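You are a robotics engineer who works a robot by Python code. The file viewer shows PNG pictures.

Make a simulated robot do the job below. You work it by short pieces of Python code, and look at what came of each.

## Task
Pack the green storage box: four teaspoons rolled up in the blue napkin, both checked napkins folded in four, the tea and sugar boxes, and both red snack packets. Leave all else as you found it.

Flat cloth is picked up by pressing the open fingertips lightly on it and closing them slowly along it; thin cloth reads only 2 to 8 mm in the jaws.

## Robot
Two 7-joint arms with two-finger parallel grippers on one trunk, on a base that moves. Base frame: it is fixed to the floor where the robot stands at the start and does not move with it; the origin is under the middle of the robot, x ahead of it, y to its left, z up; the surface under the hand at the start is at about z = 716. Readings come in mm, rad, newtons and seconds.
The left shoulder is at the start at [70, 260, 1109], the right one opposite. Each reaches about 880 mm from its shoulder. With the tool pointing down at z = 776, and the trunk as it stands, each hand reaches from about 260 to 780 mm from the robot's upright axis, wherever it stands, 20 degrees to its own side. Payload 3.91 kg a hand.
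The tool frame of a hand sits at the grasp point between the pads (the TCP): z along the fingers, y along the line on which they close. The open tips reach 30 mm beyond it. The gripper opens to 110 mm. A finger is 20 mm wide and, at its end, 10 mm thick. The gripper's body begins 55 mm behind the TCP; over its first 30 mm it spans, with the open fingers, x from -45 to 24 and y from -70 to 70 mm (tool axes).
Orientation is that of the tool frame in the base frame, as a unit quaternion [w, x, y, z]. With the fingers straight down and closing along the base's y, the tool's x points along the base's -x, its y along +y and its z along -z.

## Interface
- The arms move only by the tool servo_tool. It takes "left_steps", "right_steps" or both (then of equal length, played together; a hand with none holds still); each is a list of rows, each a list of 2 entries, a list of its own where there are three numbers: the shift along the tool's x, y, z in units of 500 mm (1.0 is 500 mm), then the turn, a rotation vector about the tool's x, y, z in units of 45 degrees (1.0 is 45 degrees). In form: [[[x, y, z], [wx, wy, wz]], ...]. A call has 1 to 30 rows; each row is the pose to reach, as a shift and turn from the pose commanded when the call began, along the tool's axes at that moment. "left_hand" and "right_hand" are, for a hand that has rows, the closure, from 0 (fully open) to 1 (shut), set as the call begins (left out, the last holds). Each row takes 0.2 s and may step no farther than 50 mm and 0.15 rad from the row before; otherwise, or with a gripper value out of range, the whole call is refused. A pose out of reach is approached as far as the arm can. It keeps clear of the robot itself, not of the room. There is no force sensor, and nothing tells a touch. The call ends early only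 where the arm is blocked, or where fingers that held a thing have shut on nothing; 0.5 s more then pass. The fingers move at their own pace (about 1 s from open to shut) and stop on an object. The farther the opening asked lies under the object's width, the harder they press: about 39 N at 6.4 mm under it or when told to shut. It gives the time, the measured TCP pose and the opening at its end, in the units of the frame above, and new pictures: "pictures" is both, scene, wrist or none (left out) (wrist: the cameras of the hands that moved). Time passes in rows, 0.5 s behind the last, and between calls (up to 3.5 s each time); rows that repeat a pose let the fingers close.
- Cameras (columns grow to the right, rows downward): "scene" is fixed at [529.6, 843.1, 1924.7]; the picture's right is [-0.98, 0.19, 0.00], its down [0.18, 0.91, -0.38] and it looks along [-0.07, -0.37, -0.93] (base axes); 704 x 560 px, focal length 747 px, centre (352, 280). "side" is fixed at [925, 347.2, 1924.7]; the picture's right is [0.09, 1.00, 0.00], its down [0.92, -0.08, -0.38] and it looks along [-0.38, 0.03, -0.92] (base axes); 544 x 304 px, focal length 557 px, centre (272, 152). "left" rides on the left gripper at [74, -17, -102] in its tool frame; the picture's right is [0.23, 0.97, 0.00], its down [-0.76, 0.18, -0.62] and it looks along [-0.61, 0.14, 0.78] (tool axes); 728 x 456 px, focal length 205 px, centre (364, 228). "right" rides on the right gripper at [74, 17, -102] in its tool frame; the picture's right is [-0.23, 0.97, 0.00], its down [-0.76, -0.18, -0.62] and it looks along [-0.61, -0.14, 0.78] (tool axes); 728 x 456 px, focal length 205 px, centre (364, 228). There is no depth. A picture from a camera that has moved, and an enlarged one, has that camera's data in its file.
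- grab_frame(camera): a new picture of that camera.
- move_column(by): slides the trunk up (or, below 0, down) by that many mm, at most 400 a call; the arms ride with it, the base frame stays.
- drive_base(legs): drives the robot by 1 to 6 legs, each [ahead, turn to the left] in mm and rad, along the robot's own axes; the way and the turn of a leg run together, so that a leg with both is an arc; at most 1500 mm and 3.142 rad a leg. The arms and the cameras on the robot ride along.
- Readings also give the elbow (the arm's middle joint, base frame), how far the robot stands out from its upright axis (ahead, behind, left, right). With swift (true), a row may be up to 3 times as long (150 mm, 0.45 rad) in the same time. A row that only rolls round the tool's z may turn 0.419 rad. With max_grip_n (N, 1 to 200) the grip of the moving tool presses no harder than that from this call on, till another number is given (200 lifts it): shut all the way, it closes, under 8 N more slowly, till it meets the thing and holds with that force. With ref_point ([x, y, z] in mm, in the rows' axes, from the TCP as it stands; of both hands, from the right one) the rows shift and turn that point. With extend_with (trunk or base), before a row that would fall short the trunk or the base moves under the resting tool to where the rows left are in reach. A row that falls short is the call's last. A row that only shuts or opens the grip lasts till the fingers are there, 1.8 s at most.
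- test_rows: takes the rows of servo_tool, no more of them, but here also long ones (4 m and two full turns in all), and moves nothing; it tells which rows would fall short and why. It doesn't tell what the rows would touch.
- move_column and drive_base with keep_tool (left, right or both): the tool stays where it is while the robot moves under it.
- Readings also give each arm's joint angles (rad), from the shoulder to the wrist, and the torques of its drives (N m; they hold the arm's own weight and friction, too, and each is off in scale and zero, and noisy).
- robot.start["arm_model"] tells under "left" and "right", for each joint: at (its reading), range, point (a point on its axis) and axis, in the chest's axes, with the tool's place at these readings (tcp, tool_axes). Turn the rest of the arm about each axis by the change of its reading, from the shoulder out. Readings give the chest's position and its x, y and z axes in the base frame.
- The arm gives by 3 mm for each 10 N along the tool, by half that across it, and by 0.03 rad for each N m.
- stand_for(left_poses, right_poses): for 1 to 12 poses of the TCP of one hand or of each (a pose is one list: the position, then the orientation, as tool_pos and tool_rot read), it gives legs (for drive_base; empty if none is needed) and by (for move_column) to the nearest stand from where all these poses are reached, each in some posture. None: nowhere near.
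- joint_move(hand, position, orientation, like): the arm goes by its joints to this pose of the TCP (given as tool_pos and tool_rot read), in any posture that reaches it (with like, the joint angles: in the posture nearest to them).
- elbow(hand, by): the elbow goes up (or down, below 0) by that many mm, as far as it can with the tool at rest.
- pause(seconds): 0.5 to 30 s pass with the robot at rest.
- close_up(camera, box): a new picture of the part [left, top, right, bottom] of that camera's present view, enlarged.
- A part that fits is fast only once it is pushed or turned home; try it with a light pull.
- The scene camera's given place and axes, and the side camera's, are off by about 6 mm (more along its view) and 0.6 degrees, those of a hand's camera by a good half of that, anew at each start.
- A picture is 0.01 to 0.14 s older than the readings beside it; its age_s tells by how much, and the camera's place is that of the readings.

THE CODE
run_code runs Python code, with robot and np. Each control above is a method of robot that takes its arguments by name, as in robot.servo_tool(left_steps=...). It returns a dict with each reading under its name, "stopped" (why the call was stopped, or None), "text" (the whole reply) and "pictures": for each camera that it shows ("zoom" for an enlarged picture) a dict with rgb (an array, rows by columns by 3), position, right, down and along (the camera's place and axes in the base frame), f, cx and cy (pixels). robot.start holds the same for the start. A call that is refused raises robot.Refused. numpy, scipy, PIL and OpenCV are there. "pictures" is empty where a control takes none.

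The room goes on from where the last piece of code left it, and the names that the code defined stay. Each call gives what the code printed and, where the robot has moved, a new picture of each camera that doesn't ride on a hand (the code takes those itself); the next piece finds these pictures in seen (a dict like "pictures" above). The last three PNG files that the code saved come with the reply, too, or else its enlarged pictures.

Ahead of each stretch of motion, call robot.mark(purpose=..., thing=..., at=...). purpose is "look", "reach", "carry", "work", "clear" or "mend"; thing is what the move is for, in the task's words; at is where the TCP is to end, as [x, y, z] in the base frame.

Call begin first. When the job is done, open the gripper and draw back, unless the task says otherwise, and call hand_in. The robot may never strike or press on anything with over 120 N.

Request:
begin()

```text
The code runs in /workdir/runs/start0.
time: 0.0
left_tool_pos: [428.5, 466.3, 934.1]
left_tool_rot: [0.0, 0.0, 1.0, 0.0]
left_finger_gap: 110.0
left_joint angles: [-0.585, 2.204, 0.398, 2.018, -1.087, 0.344, 2.412]
left_joint torques: [11.13, 11.5, 7.0, -3.06, -0.18, 0.09, -0.01]
left_elbow: [223.0, 558.0, 1288.0]
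right_tool_pos: [455.9, 31.8, 920.9]
right_tool_rot: [0.0, 0.001, 1.0, 0.0]
right_finger_gap: 110.0
right_joint angles: [2.276, -0.225, -2.292, 1.761, -0.583, 0.529, -2.71]
right_joint torques: [19.34, 7.12, 3.25, -3.95, -0.27, -0.33, -0.05]
right_elbow: [360.0, -153.0, 1330.0]
trunk travel left (down, up): [-619.0, 321.0]
robot x, y, heading: [-3.1, 1.1, -0.002]
stands out: [510.0, 280.0, 640.0, 330.0]
chest position: [0.2, 0.3, 1109.2]
chest axes: [[1.0, 0.0, -0.0001], [0.0, 1.0, -0.0003], [0.0001, 0.0003, 1.0]]
at 0 s; pictures: scene, side
```

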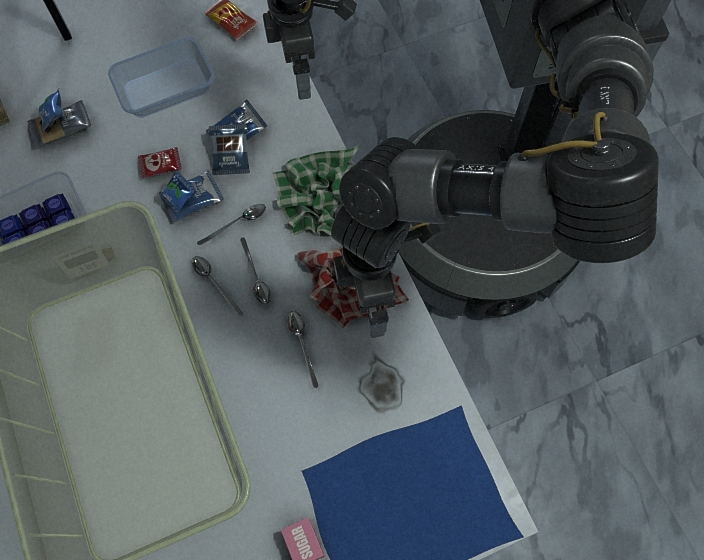

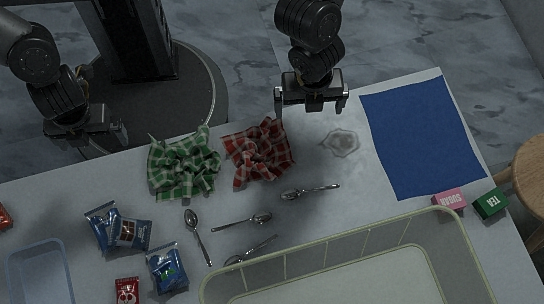

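```python
import numpy as np, cv2, json
from PIL import Image
print(robot.start.keys())
print(robot.start['arm_model'])
print(robot.start['text'])
P={}
for c in ['scene','side','left','right']:
    r=robot.grab_frame(camera=c)
    print(r['pictures'].keys())
    p=r['pictures'][c]; P[c]=p
    print({k:v for k,v in p.items() if k!='rgb'})
def save(p,name,s=1):
    a=p['rgb'] if isinstance(p,dict) else p
    if s!=1: a=cv2.resize(a,None,fx=s,fy=s,interpolation=cv2.INTER_CUBIC)
    Image.fromarray(a).save(name)
save(P['scene'],'scene.png',2); save(P['left'],'left.png',2); save(P['right'],'right.png',2)
```

```text
dict_keys(['stopped', 'text', 'time', 'left_tool_pos', 'left_tool_rot', 'left_finger_gap', 'left_joint angles', 'left_joint torques', 'left_elbow', 'right_tool_pos', 'right_tool_rot', 'right_finger_gap', 'right_joint angles', 'right_joint torques', 'right_elbow', 'trunk travel left (down, up)', 'robot x, y, heading', 'stands out', 'chest position', 'chest axes', 'pictures', 'arm_model'])
{'left': {'at': [-0.58503, 2.20435, 0.39828, 2.01778, -1.08769, 0.34435, 2.41135], 'range': [[-1.15192, 2.96706], [-0.40143, 2.56563], [-2.56563, 2.56563], [0.03491, 2.51327], [-1.46608, 1.46608], [-2.00713, 2.00713], [-3.00197, 3.00197]], 'point': [[69.8, 187.5, 0.1], [69.8, 259.9, 0.2], [106.9, 351.3, 56.2], [222.7, 557.7, 179.3], [408.6, 448.3, 88.3], [428.1, 465.7, 15.3], [428.1, 465.8, -39.7]], 'axis': [[0.0, -1.0, -0.0003], [0.8338, 0.0001, -0.5521], [-0.3268, -0.8058, -0.4938], [-0.0867, 0.5458, -0.8334], [-0.7015, -0.6275, -0.338], [-0.6667, 0.7453, 0.0001], [-0.0002, -0.0004, 1.0]], 'slides': [False, False, False, False, False, False, False], 'tcp': [428.2, 465.8, -174.7], 'tool_axes': [[-1.0, 0.0004, -0.0002], [0.0004, 1.0, 0.0004], [0.0002, 0.0004, -1.0]]}, 'right': {'at':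 [2.27661, -0.22602, -2.29232, 1.76139, -0.58294, 0.52918, -2.71119], 'range': [[-1.15192, 2.96706], [-0.40143, 2.56563], [-2.56563, 2.56563], [0.03491, 2.51327], [-1.46608, 1.46608], [-2.00713, 2.00713], [-3.00197, 3.00197]], 'point': [[69.8, -188.1, 0.0], [69.8, -260.4, 0.0], [154.0, -235.0, 71.8], [359.8, -153.0, 220.3], [420.0, 15.0, 68.8], [455.6, 31.3, 1.9], [455.6, 31.3, -53.1]], 'axis': [[0.0, -1.0, -0.0003], [0.6487, 0.0002, -0.761], [0.7417, 0.2239, 0.6323], [-0.5997, 0.6437, 0.4755], [0.7852, 0.3584, 0.505], [-0.4155, 0.9096, 0.0004], [0.0, 0.0004, -1.0]], 'slides': [False, False, False, False, False, False, False], 'tcp': [455.6, 31.4, -188.1], 'tool_axes': [[-1.0, 0.002, 0.0], [0.002, 1.0, 0.0004], [0.0, 0.0004, -1.0]]}}
time: 0.0
left_tool_pos: [428.5, 466.3, 934.1]
left_tool_rot: [0.0, 0.0, 1.0, 0.0]
left_finger_gap: 110.0
left_joint angles: [-0.585, 2.204, 0.398, 2.018, -1.087, 0.344, 2.412]
left_joint torques: [11.13, 11.5, 7.0, -3.06, -0.18, 0.09, -0.01]
left_elbow: [223.0, 558.0, 1288.0]
right_tool_pos: [455.9, 31.8, 920.9]
right_tool_rot: [0.0, 0.001, 1.0, 0.0]
right_finger_gap: 110.0
right_joint angles: [2.276, -0.225, -2.292, 1.761, -0.583, 0.529, -2.71]
right_joint torques: [19.34, 7.12, 3.25, -3.95, -0.27, -0.33, -0.05]
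right_elbow: [360.0, -153.0, 1330.0]
trunk travel left (down, up): [-619.0, 321.0]
robot x, y, heading: [-3.1, 1.1, -0.002]
stands out: [510.0, 280.0, 640.0, 330.0]
chest position: [0.2, 0.3, 1109.2]
chest axes: [[1.0, 0.0, -0.0001], [0.0, 1.0, -0.0003], [0.0001, 0.0003, 1.0]]
dict_keys(['scene'])
{'position': array([ 529.6,  843.1, 1924.7]), 'right': array([-0.9809,  0.1943,  0.    ]), 'down': array([ 0.1799,  0.9081, -0.3781]), 'along': array([-0.0735, -0.3709, -0.9258]), 'f': 747.4, 'cx': 352.0, 'cy': 280.0, 'age_s': 0.11}
dict_keys(['side'])
{'position': array([ 925. ,  347.2, 1924.7]), 'right': array([0.0878, 0.9961, 0.    ]), 'down': array([ 0.92  , -0.0811, -0.3834]), 'along': array([-0.3819,  0.0337, -0.9236]), 'f': 556.8, 'cx': 272.0, 'cy': 152.0, 'age_s': 0.06}
dict_keys(['left'])
{'position': array([ 354.6,  449.5, 1035.6]), 'right': array([-0.2256,  0.9742,  0.001 ]), 'down': array([0.7614, 0.1757, 0.6239]), 'along': array([ 0.6077,  0.1415, -0.7814]), 'f': 204.8, 'cx': 364.0, 'cy': 228.0, 'age_s': 0.036}
dict_keys(['right'])
{'position': array([ 382.9,   49.2, 1022.8]), 'right': array([0.2303, 0.9731, 0.0011]), 'down': array([ 0.7607, -0.1807,  0.6234]), 'along': array([ 0.6069, -0.1427, -0.7819]), 'f': 204.8, 'cx': 364.0, 'cy': 228.0, 'age_s': 0.047}
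at 0 s; pictures: scene.png, left.png, right.png
```

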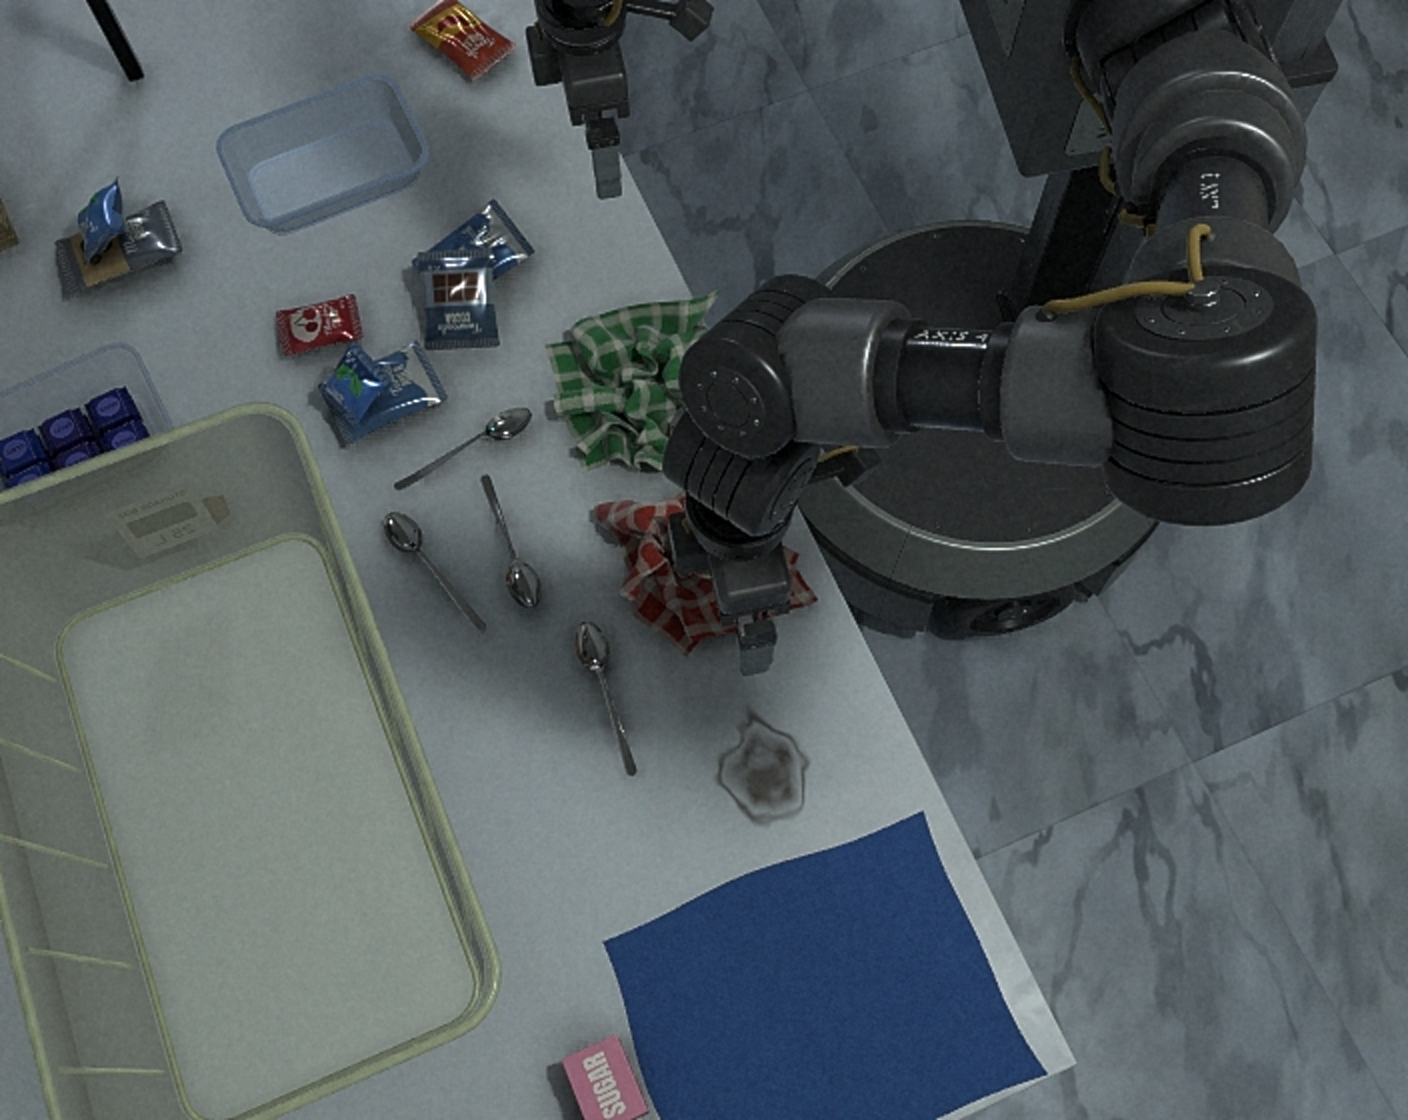

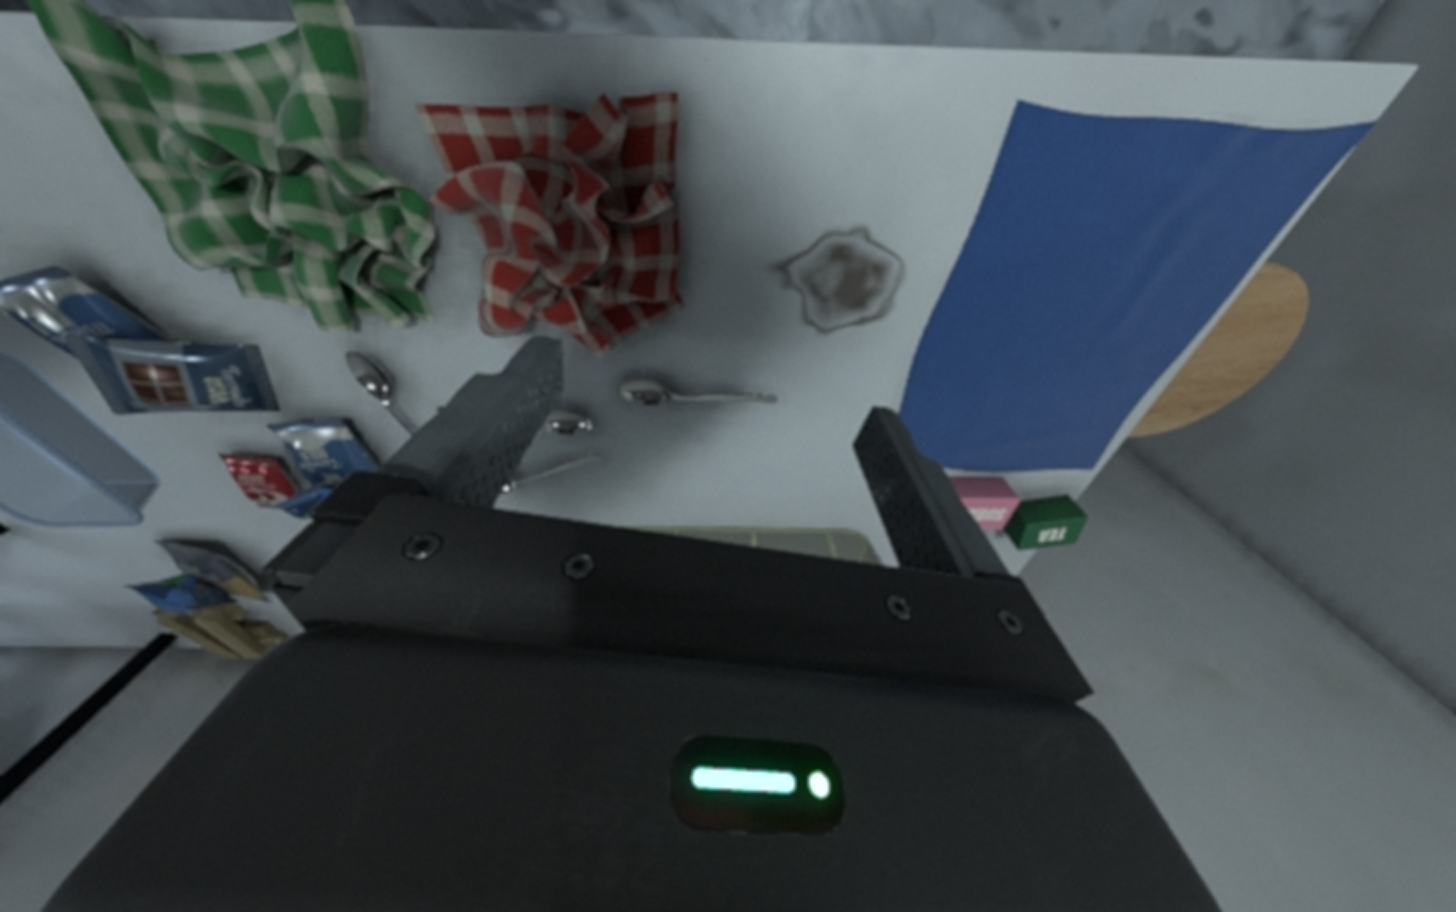

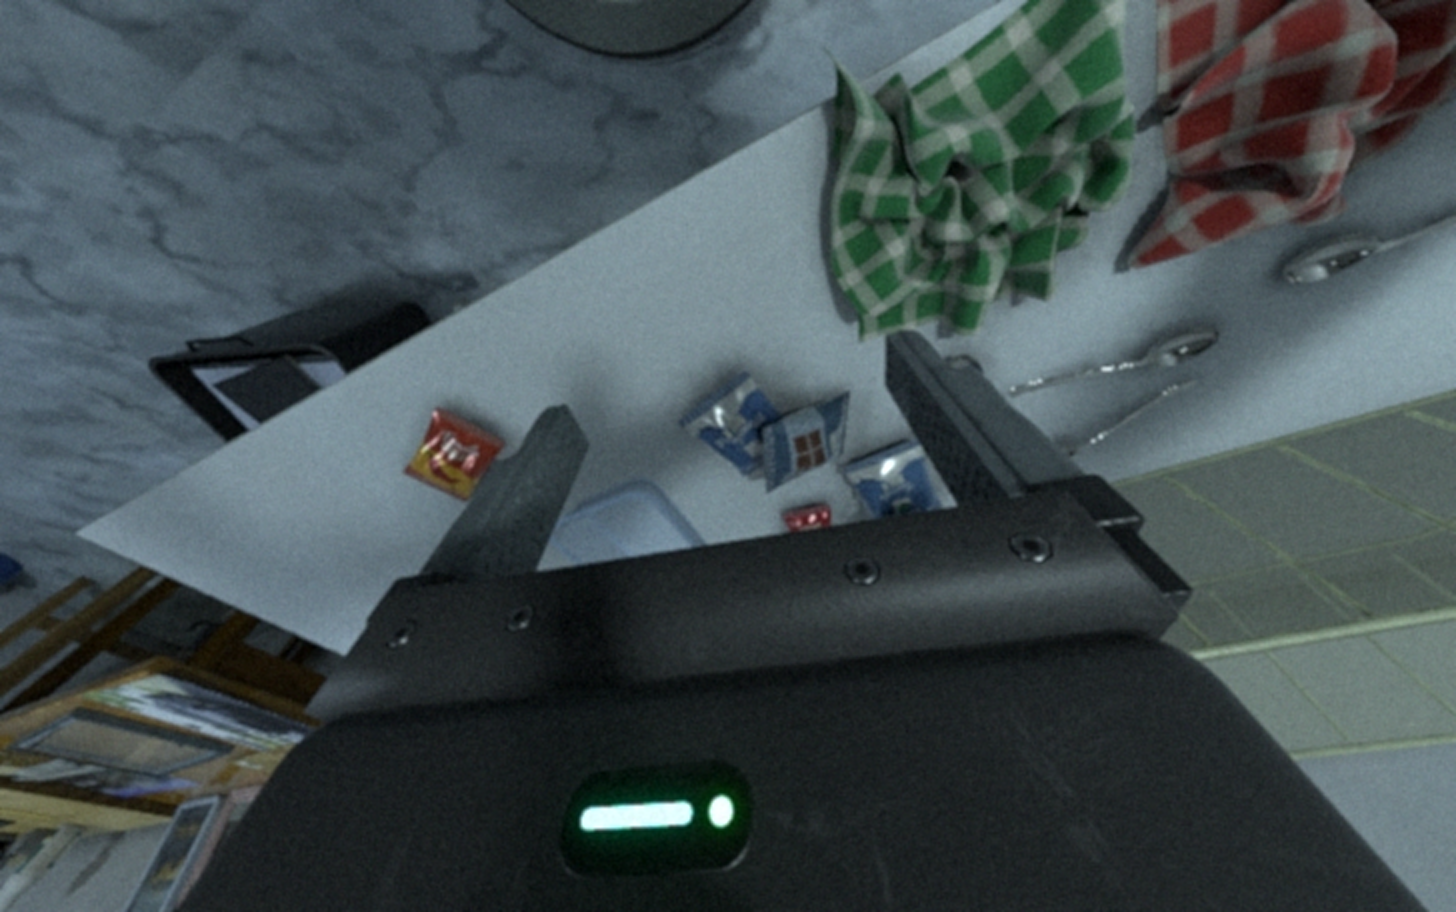

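```python
from scipy.spatial.transform import Rotation as Rot
ZT=716.
def ray(p,u,v):
    d=np.array(p['along'])+np.array(p['right'])*(u-p['cx'])/p['f']+np.array(p['down'])*(v-p['cy'])/p['f']
    return d/np.linalg.norm(d)
def bp(p,u,v,z=None):
    if z is None: z=ZT
    d=ray(p,u,v); o=np.array(p['position']); return o+d*(z-o[2])/d[2]
def proj(p,X):
    X=np.array(X,float)-np.array(p['position'])
    z=X@np.array(p['along'])
    return np.stack([p['cx']+p['f']*(X@np.array(p['right']))/z,p['cy']+p['f']*(X@np.array(p['down']))/z],-1)
def tri(obs):
    A=np.zeros((3,3));b=np.zeros(3)
    for p,u,v in obs:
        d=ray(p,u,v);M=np.eye(3)-np.outer(d,d);A+=M;b+=M@np.array(p['position'])
    X=np.linalg.solve(A,b)
    return X,[np.linalg.norm(np.cross(X-np.array(p['position']),ray(p,u,v))) for p,u,v in obs]
def ortho(p,x0,x1,y0,y1,s=1.,z=None,grid=50,gain=1.):
    # picture: up = +x, left = +y
    if z is None: z=ZT
    H=int((x1-x0)*s);W=int((y1-y0)*s)
    xs=x1-(np.arange(H)+.5)/s; ys=y1-(np.arange(W)+.5)/s
    X,Y=np.meshgrid(xs,ys,indexing='ij')
    Q=np.stack([X,Y,np.full_like(X,z)],-1)
    uv=proj(p,Q)
    bad=((Q-np.array(p['position']))@np.array(p['along']))<=1
    uv[bad]=-10
    im=cv2.remap(p['rgb'],(uv[...,0]-.5).astype('f4'),(uv[...,1]-.5).astype('f4'),cv2.INTER_CUBIC)
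    im=np.clip(im*gain,0,255).astype('u1') if gain!=1 else im
    if grid:
        ov=im.copy()
        for x in range(int(np.ceil(x0/grid)*grid),int(x1)+1,grid):
            r=int((x1-x)*s);cv2.line(ov,(0,r),(W,r),(255,255,0),1)
        for y in range(int(np.ceil(y0/grid)*grid),int(y1)+1,grid):
            c=int((y1-y)*s);cv2.line(ov,(c,0),(c,H),(255,255,0),1)
        im=cv2.addWeighted(im,.8,ov,.2,0)
        for x in range(int(np.ceil(x0/grid)*grid),int(x1)+1,grid):
            r=int((x1-x)*s);cv2.putText(im,str(x),(2,r-2),0,.42,(255,255,0),1)
        for y in range(int(np.ceil(y0/grid)*grid),int(y1)+1,grid):
            c=int((y1-y)*s);cv2.putText(im,str(y),(c+2,12),0,.42,(255,255,0),1)
    return im
save(ortho(P['scene'],100,1150,-350,1050,1,gain=1.4),'o1.png')
save(ortho(P['side'],100,1150,-350,1050,1,gain=1.4),'o2.png')
save(P['side'],'side.png',2.6)
```

```text
at 0 s; pictures: o1.png, o2.png, side.png
```

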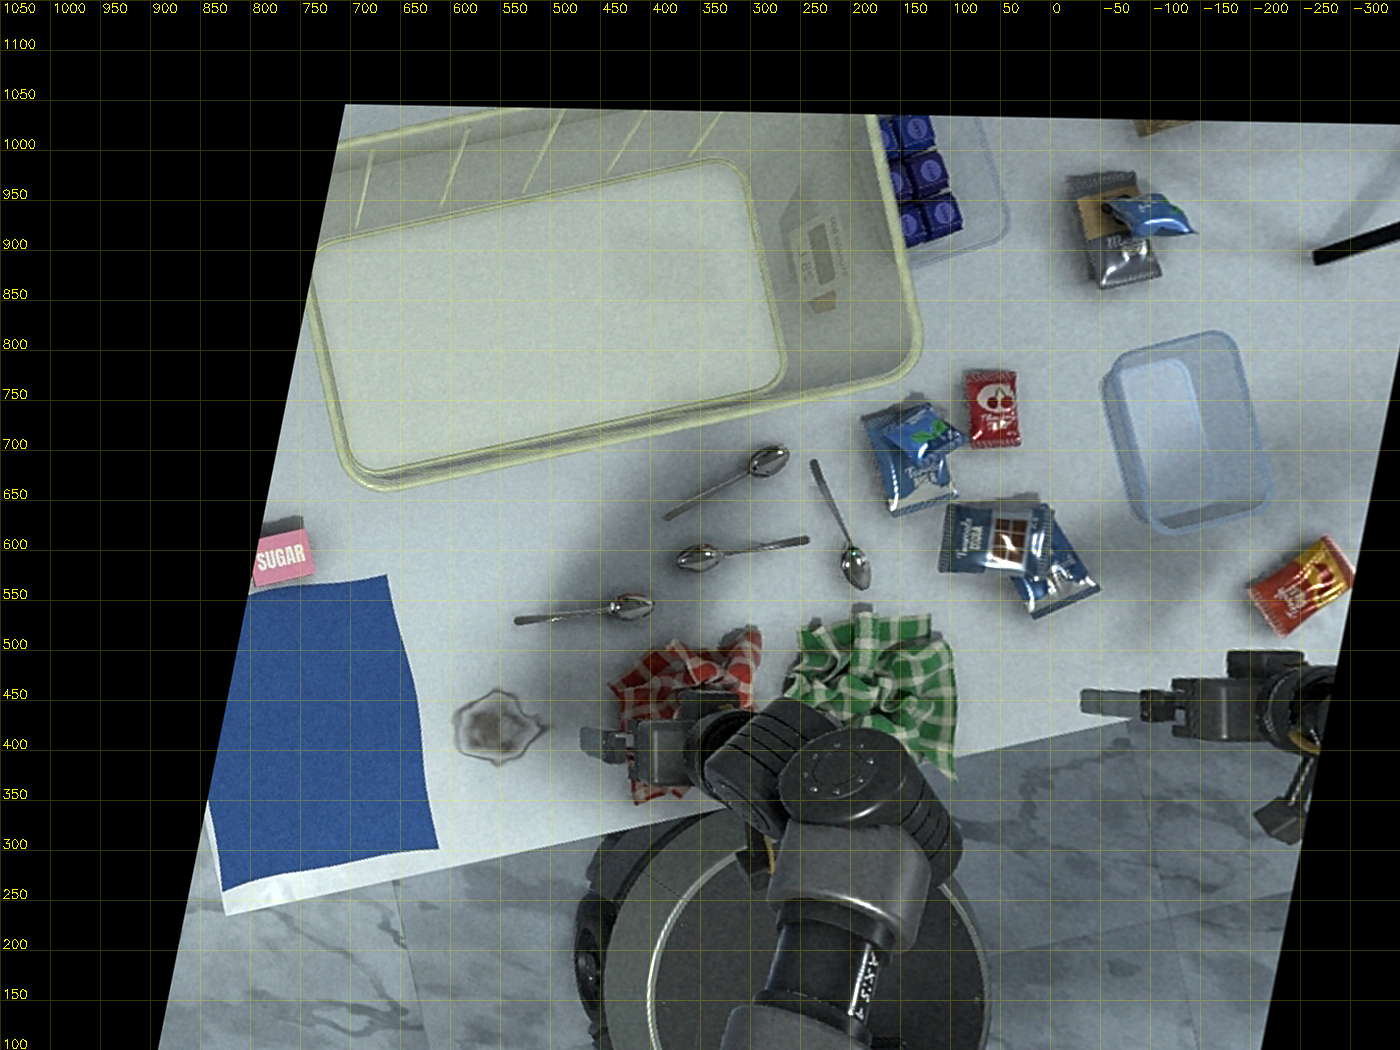

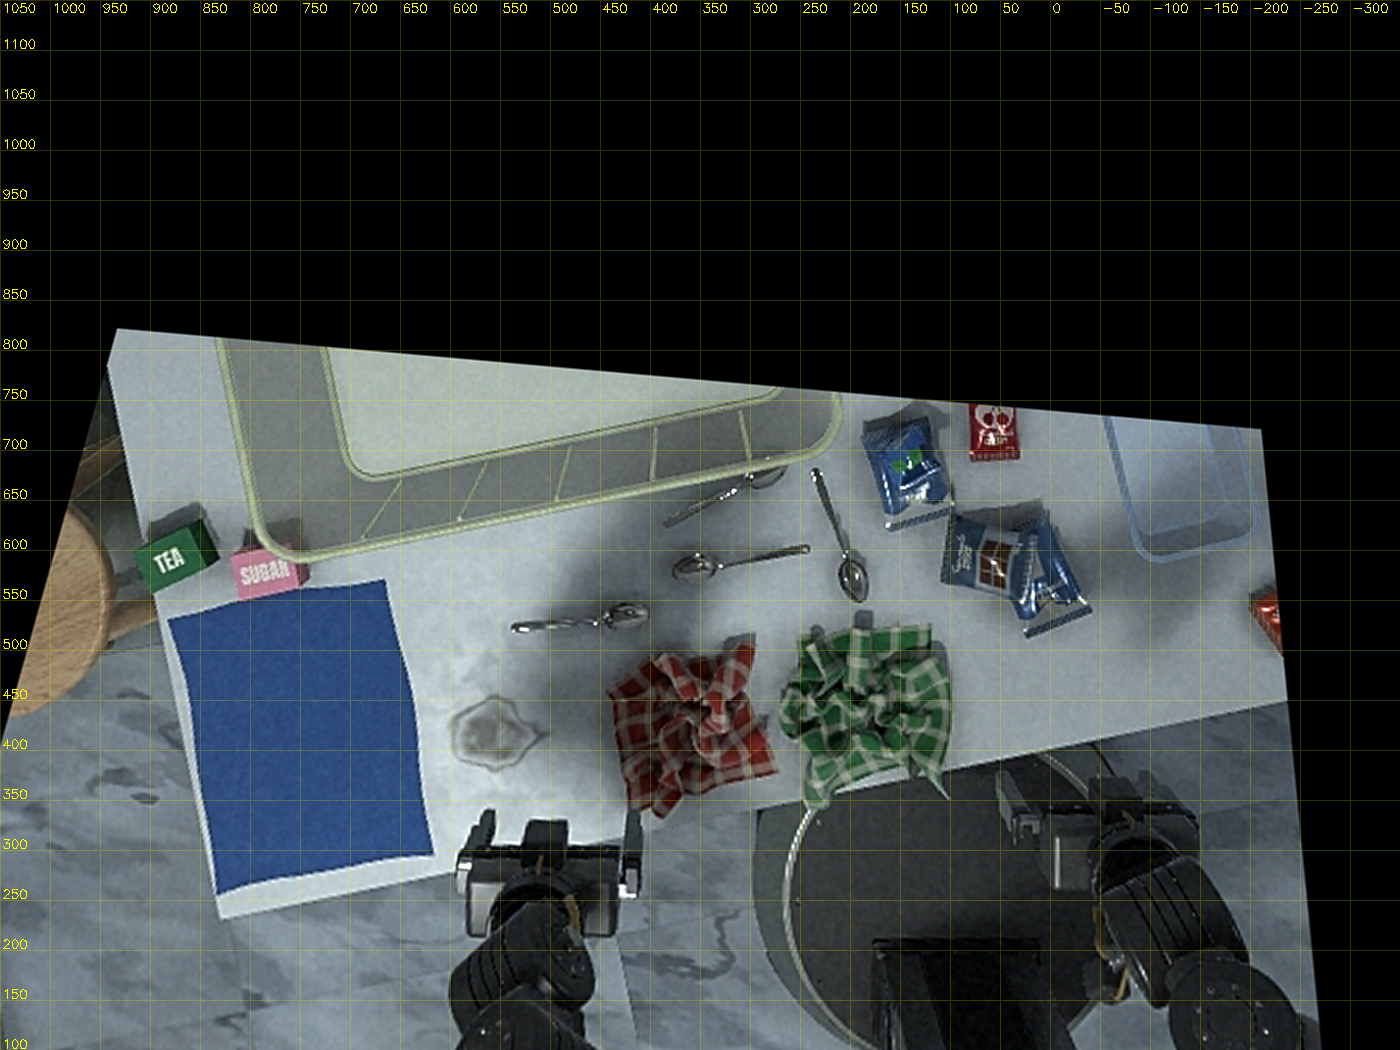

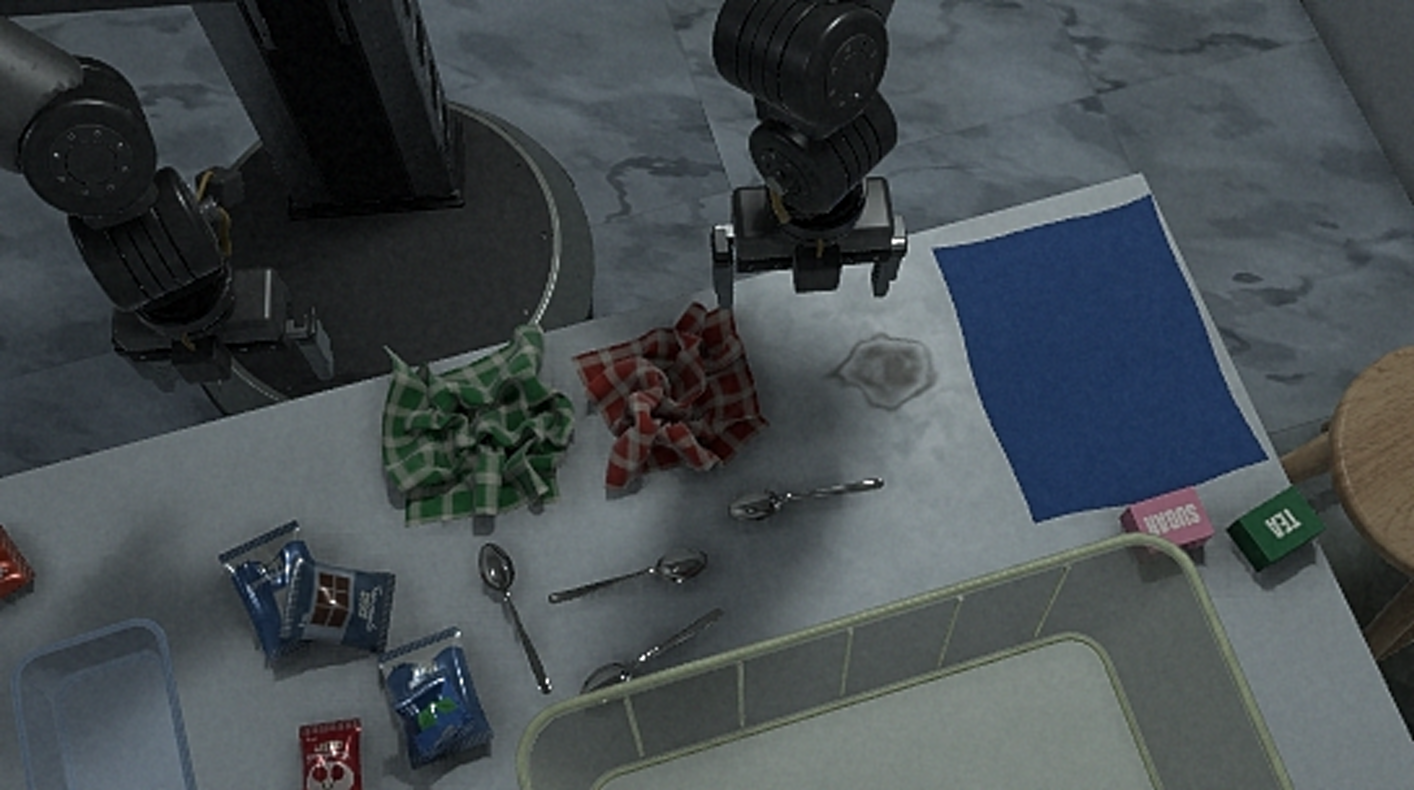

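```python
def zoom(cam,box,name=None,gain=1.5,s=1):
    r=robot.close_up(camera=cam,box=box); p=r['pictures']['zoom']
    if name: save(np.clip(p['rgb']*float(gain),0,255).astype('u1'),name,s)
    return p
Z={}
Z['sideN']=zoom('side',[135,108,305,212],'z1.png',1.8)
print(Z['sideN']['rgb'].shape,{k:v for k,v in Z['sideN'].items() if k!='rgb'})
Z['leftN']=zoom('left',[0,0,360,190],'z2.png',1.8)
Z['rightN']=zoom('right',[390,0,728,190],'z3.png',1.6)
print(Z['leftN']['rgb'].shape)
```

```text
(304, 544, 3) {'position': array([ 925. ,  347.2, 1924.7]), 'right': array([0.0878, 0.9961, 0.    ]), 'down': array([ 0.92  , -0.0811, -0.3834]), 'along': array([-0.3819,  0.0337, -0.9236]), 'f': 1627.6, 'cx': 424.0, 'cy': 128.6, 'age_s': 0.06}
(456, 728, 3)
at 0 s; pictures: z1.png, z2.png, z3.png
```

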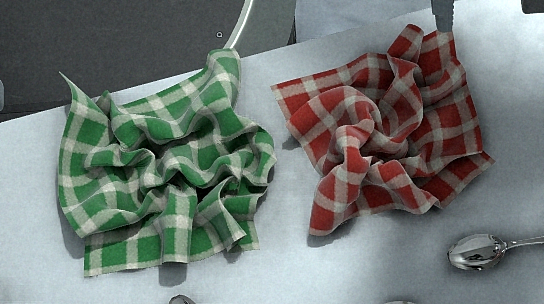

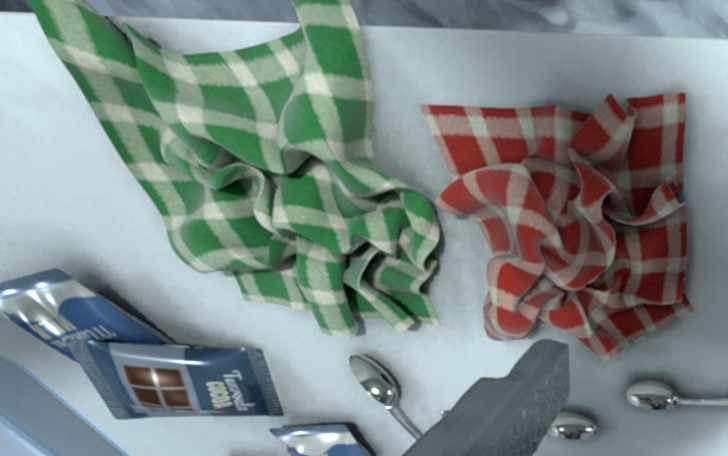

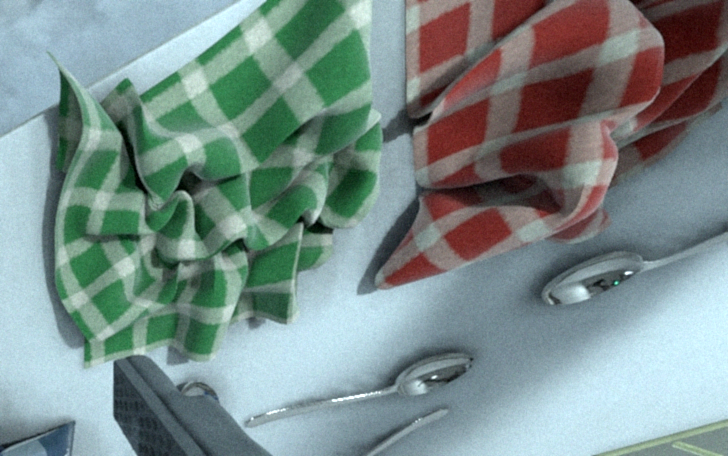

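```python
Z['sG']=zoom('side',[140,118,230,208],'z1.png',1.8,2)
Z['sR']=zoom('side',[212,108,302,198],'z2.png',2.0,2)
Z['scS']=zoom('scene',[170,190,350,400],'z3.png',1.6,1.5)
```

```text
at 0 s; pictures: z1.png, z2.png, z3.png
```

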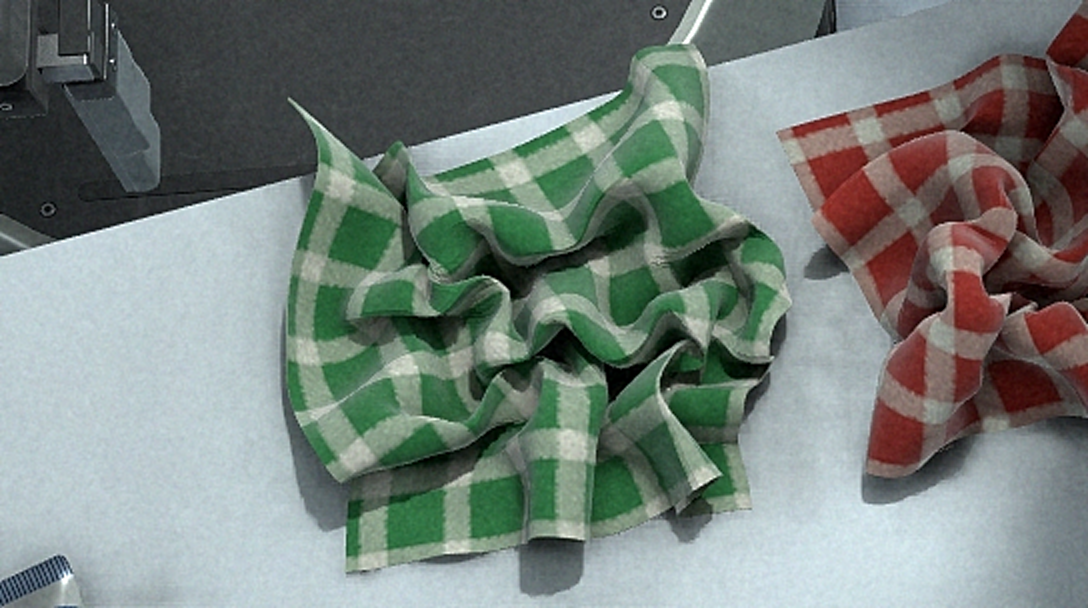

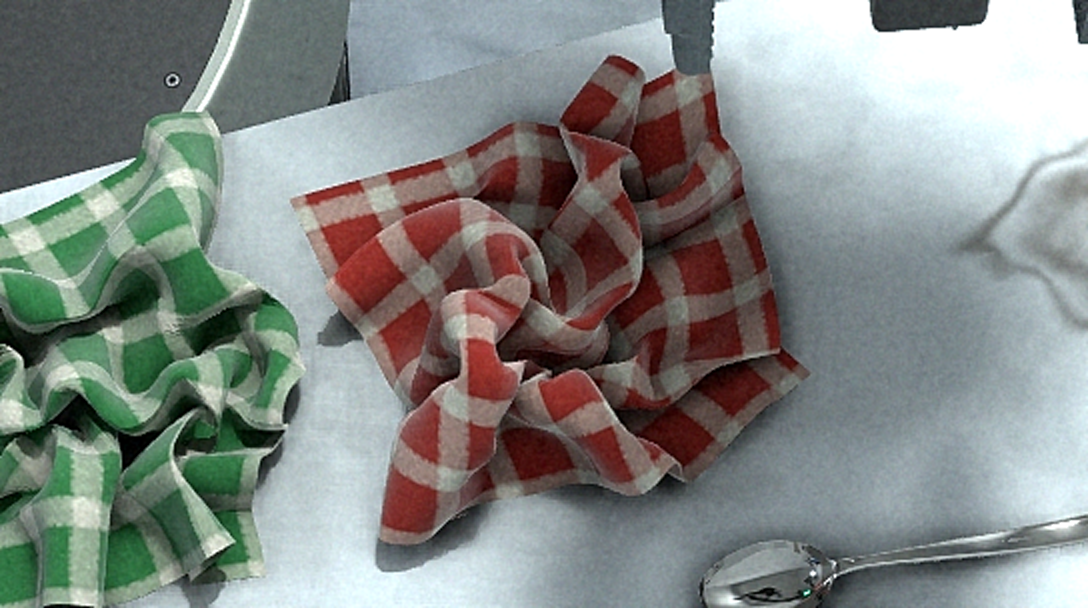

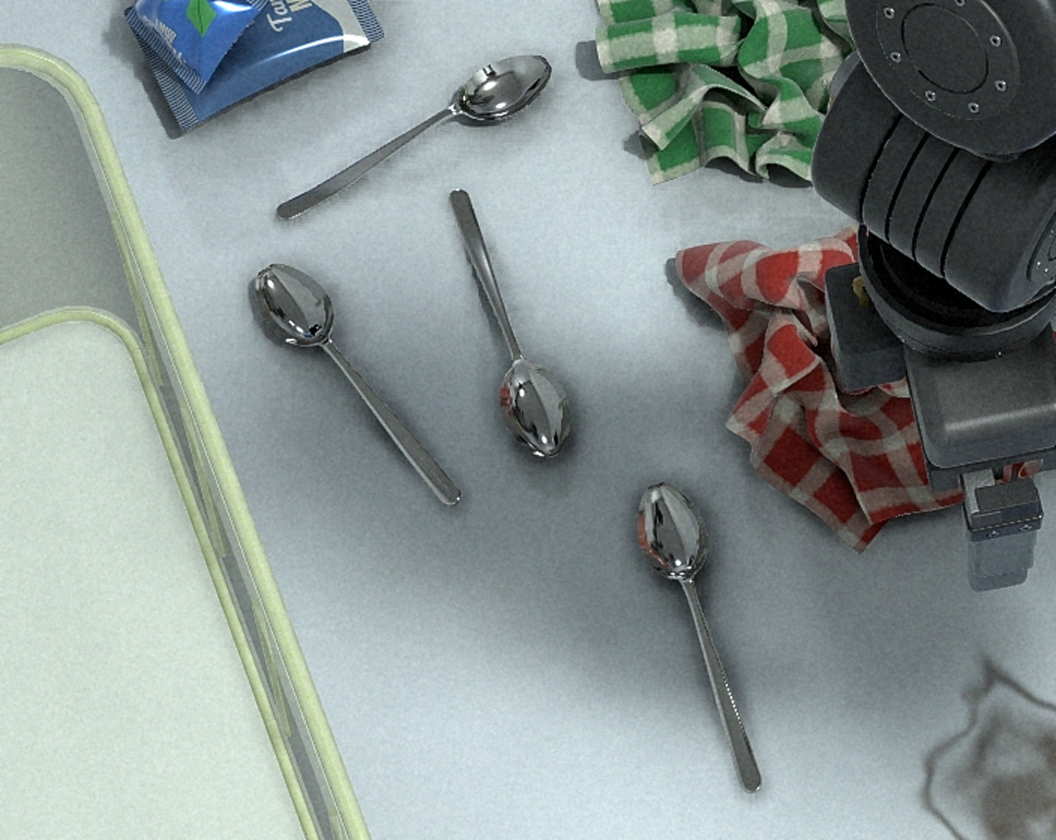

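```python
Z['sB']=zoom('side',[420,172,520,232],'z1.png',1.8,2)
Z['lB']=zoom('left',[440,205,560,285],'z2.png',1.8,1.5)
Z['scP']=zoom('scene',[0,0,280,230],'z3.png',1.6,1.8)
```

```text
at 0 s; pictures: z1.png, z2.png, z3.png
```

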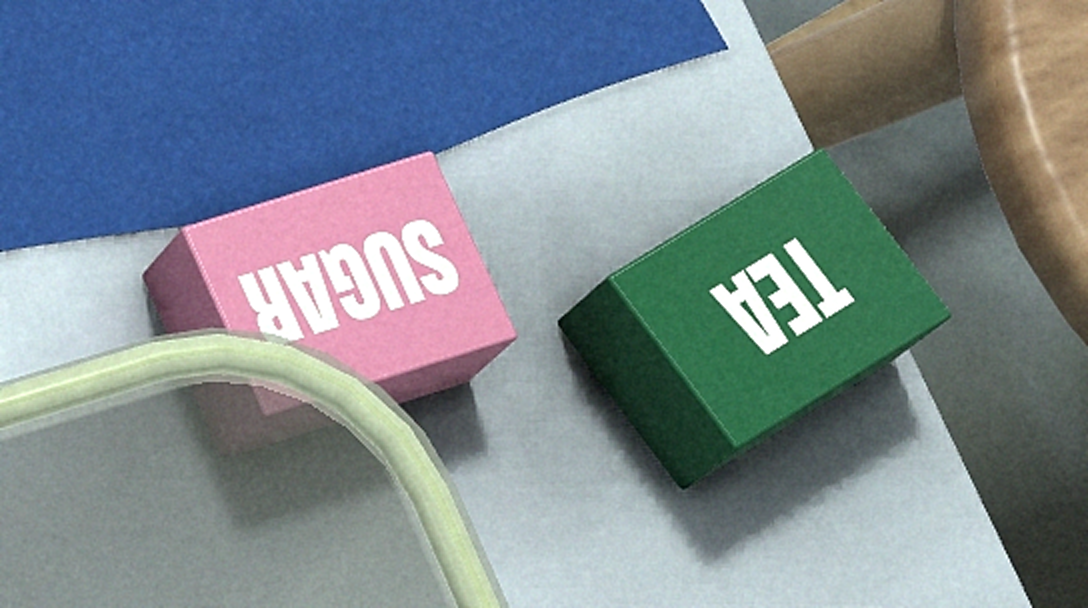

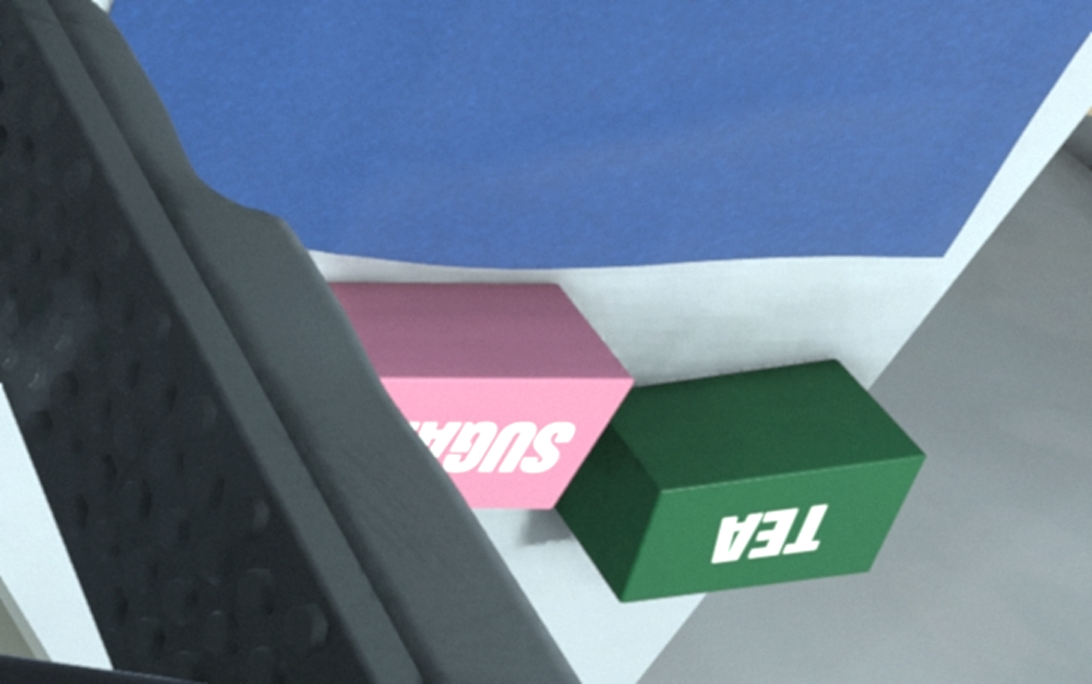

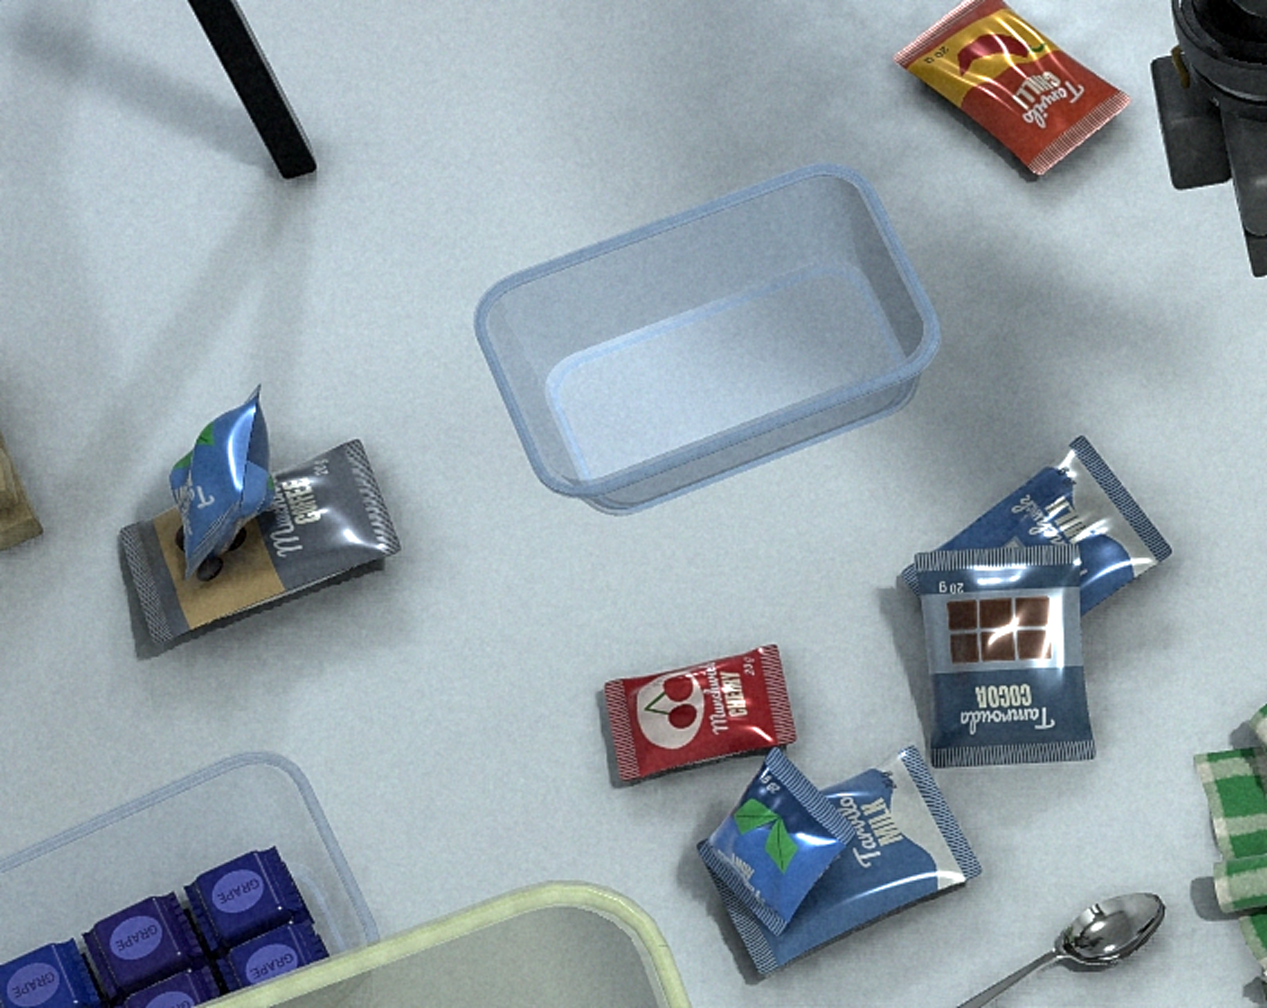

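```python
S=robot.start
def Rq(q): return Rot.from_quat([q[1],q[2],q[3],q[0]]).as_matrix()
def pose(h,s=None):
    s=s or S
    return np.array(s[h+'_tool_pos'],float),Rq(s[h+'_tool_rot'])
def drawpts(p,pts,s=2,gain=1.8,col=(255,0,0)):
    im=cv2.resize(np.clip(p['rgb']*float(gain),0,255).astype('u1'),None,fx=s,fy=s,interpolation=cv2.INTER_CUBIC)
    for u,v in proj(p,pts): cv2.circle(im,(int(round(u*s-.5)),int(round(v*s-.5))),2,col,-1)
    return im
ims=[]
for h in ['left','right']:
    t,R=pose(h); row=[]
    for sg in (-1,1):
        pts=np.array([t+R@np.array([x,sg*y,30]) for x in(-10,10) for y in (55,65)])
        u,v=proj(P[h],pts).mean(0)
        z=zoom(h,[int(u-45),int(v-25),int(u+45),int(v+45)])
        Z[h+'f%d'%sg]=z
        row.append(drawpts(z,pts,1,2.0))
    ims.append(np.hstack(row))
save(np.vstack(ims),'f.png')
ims=[]
for cam,h in [('side','left'),('side','right'),('scene','left'),('scene','right')]:
    t,R=pose(h)
    pts=np.array([t+R@np.array([x,sg*y,30]) for x in(-10,10) for y in (55,65) for sg in (-1,1)])
    u,v=proj(P[cam],pts).mean(0)
    z=zoom(cam,[int(u-50),int(v-35),int(u+50),int(v+25)]); Z[cam+h]=z
    im=drawpts(z,pts,1,2.5); ims.append(im)
save(np.vstack([np.hstack([np.pad(i,((0,0),(0,160),(0,0))) for i in ims[:2]]),np.hstack(ims[2:])]),'f2.png')
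```

```text
at 0 s; pictures: f.png, f2.png
```

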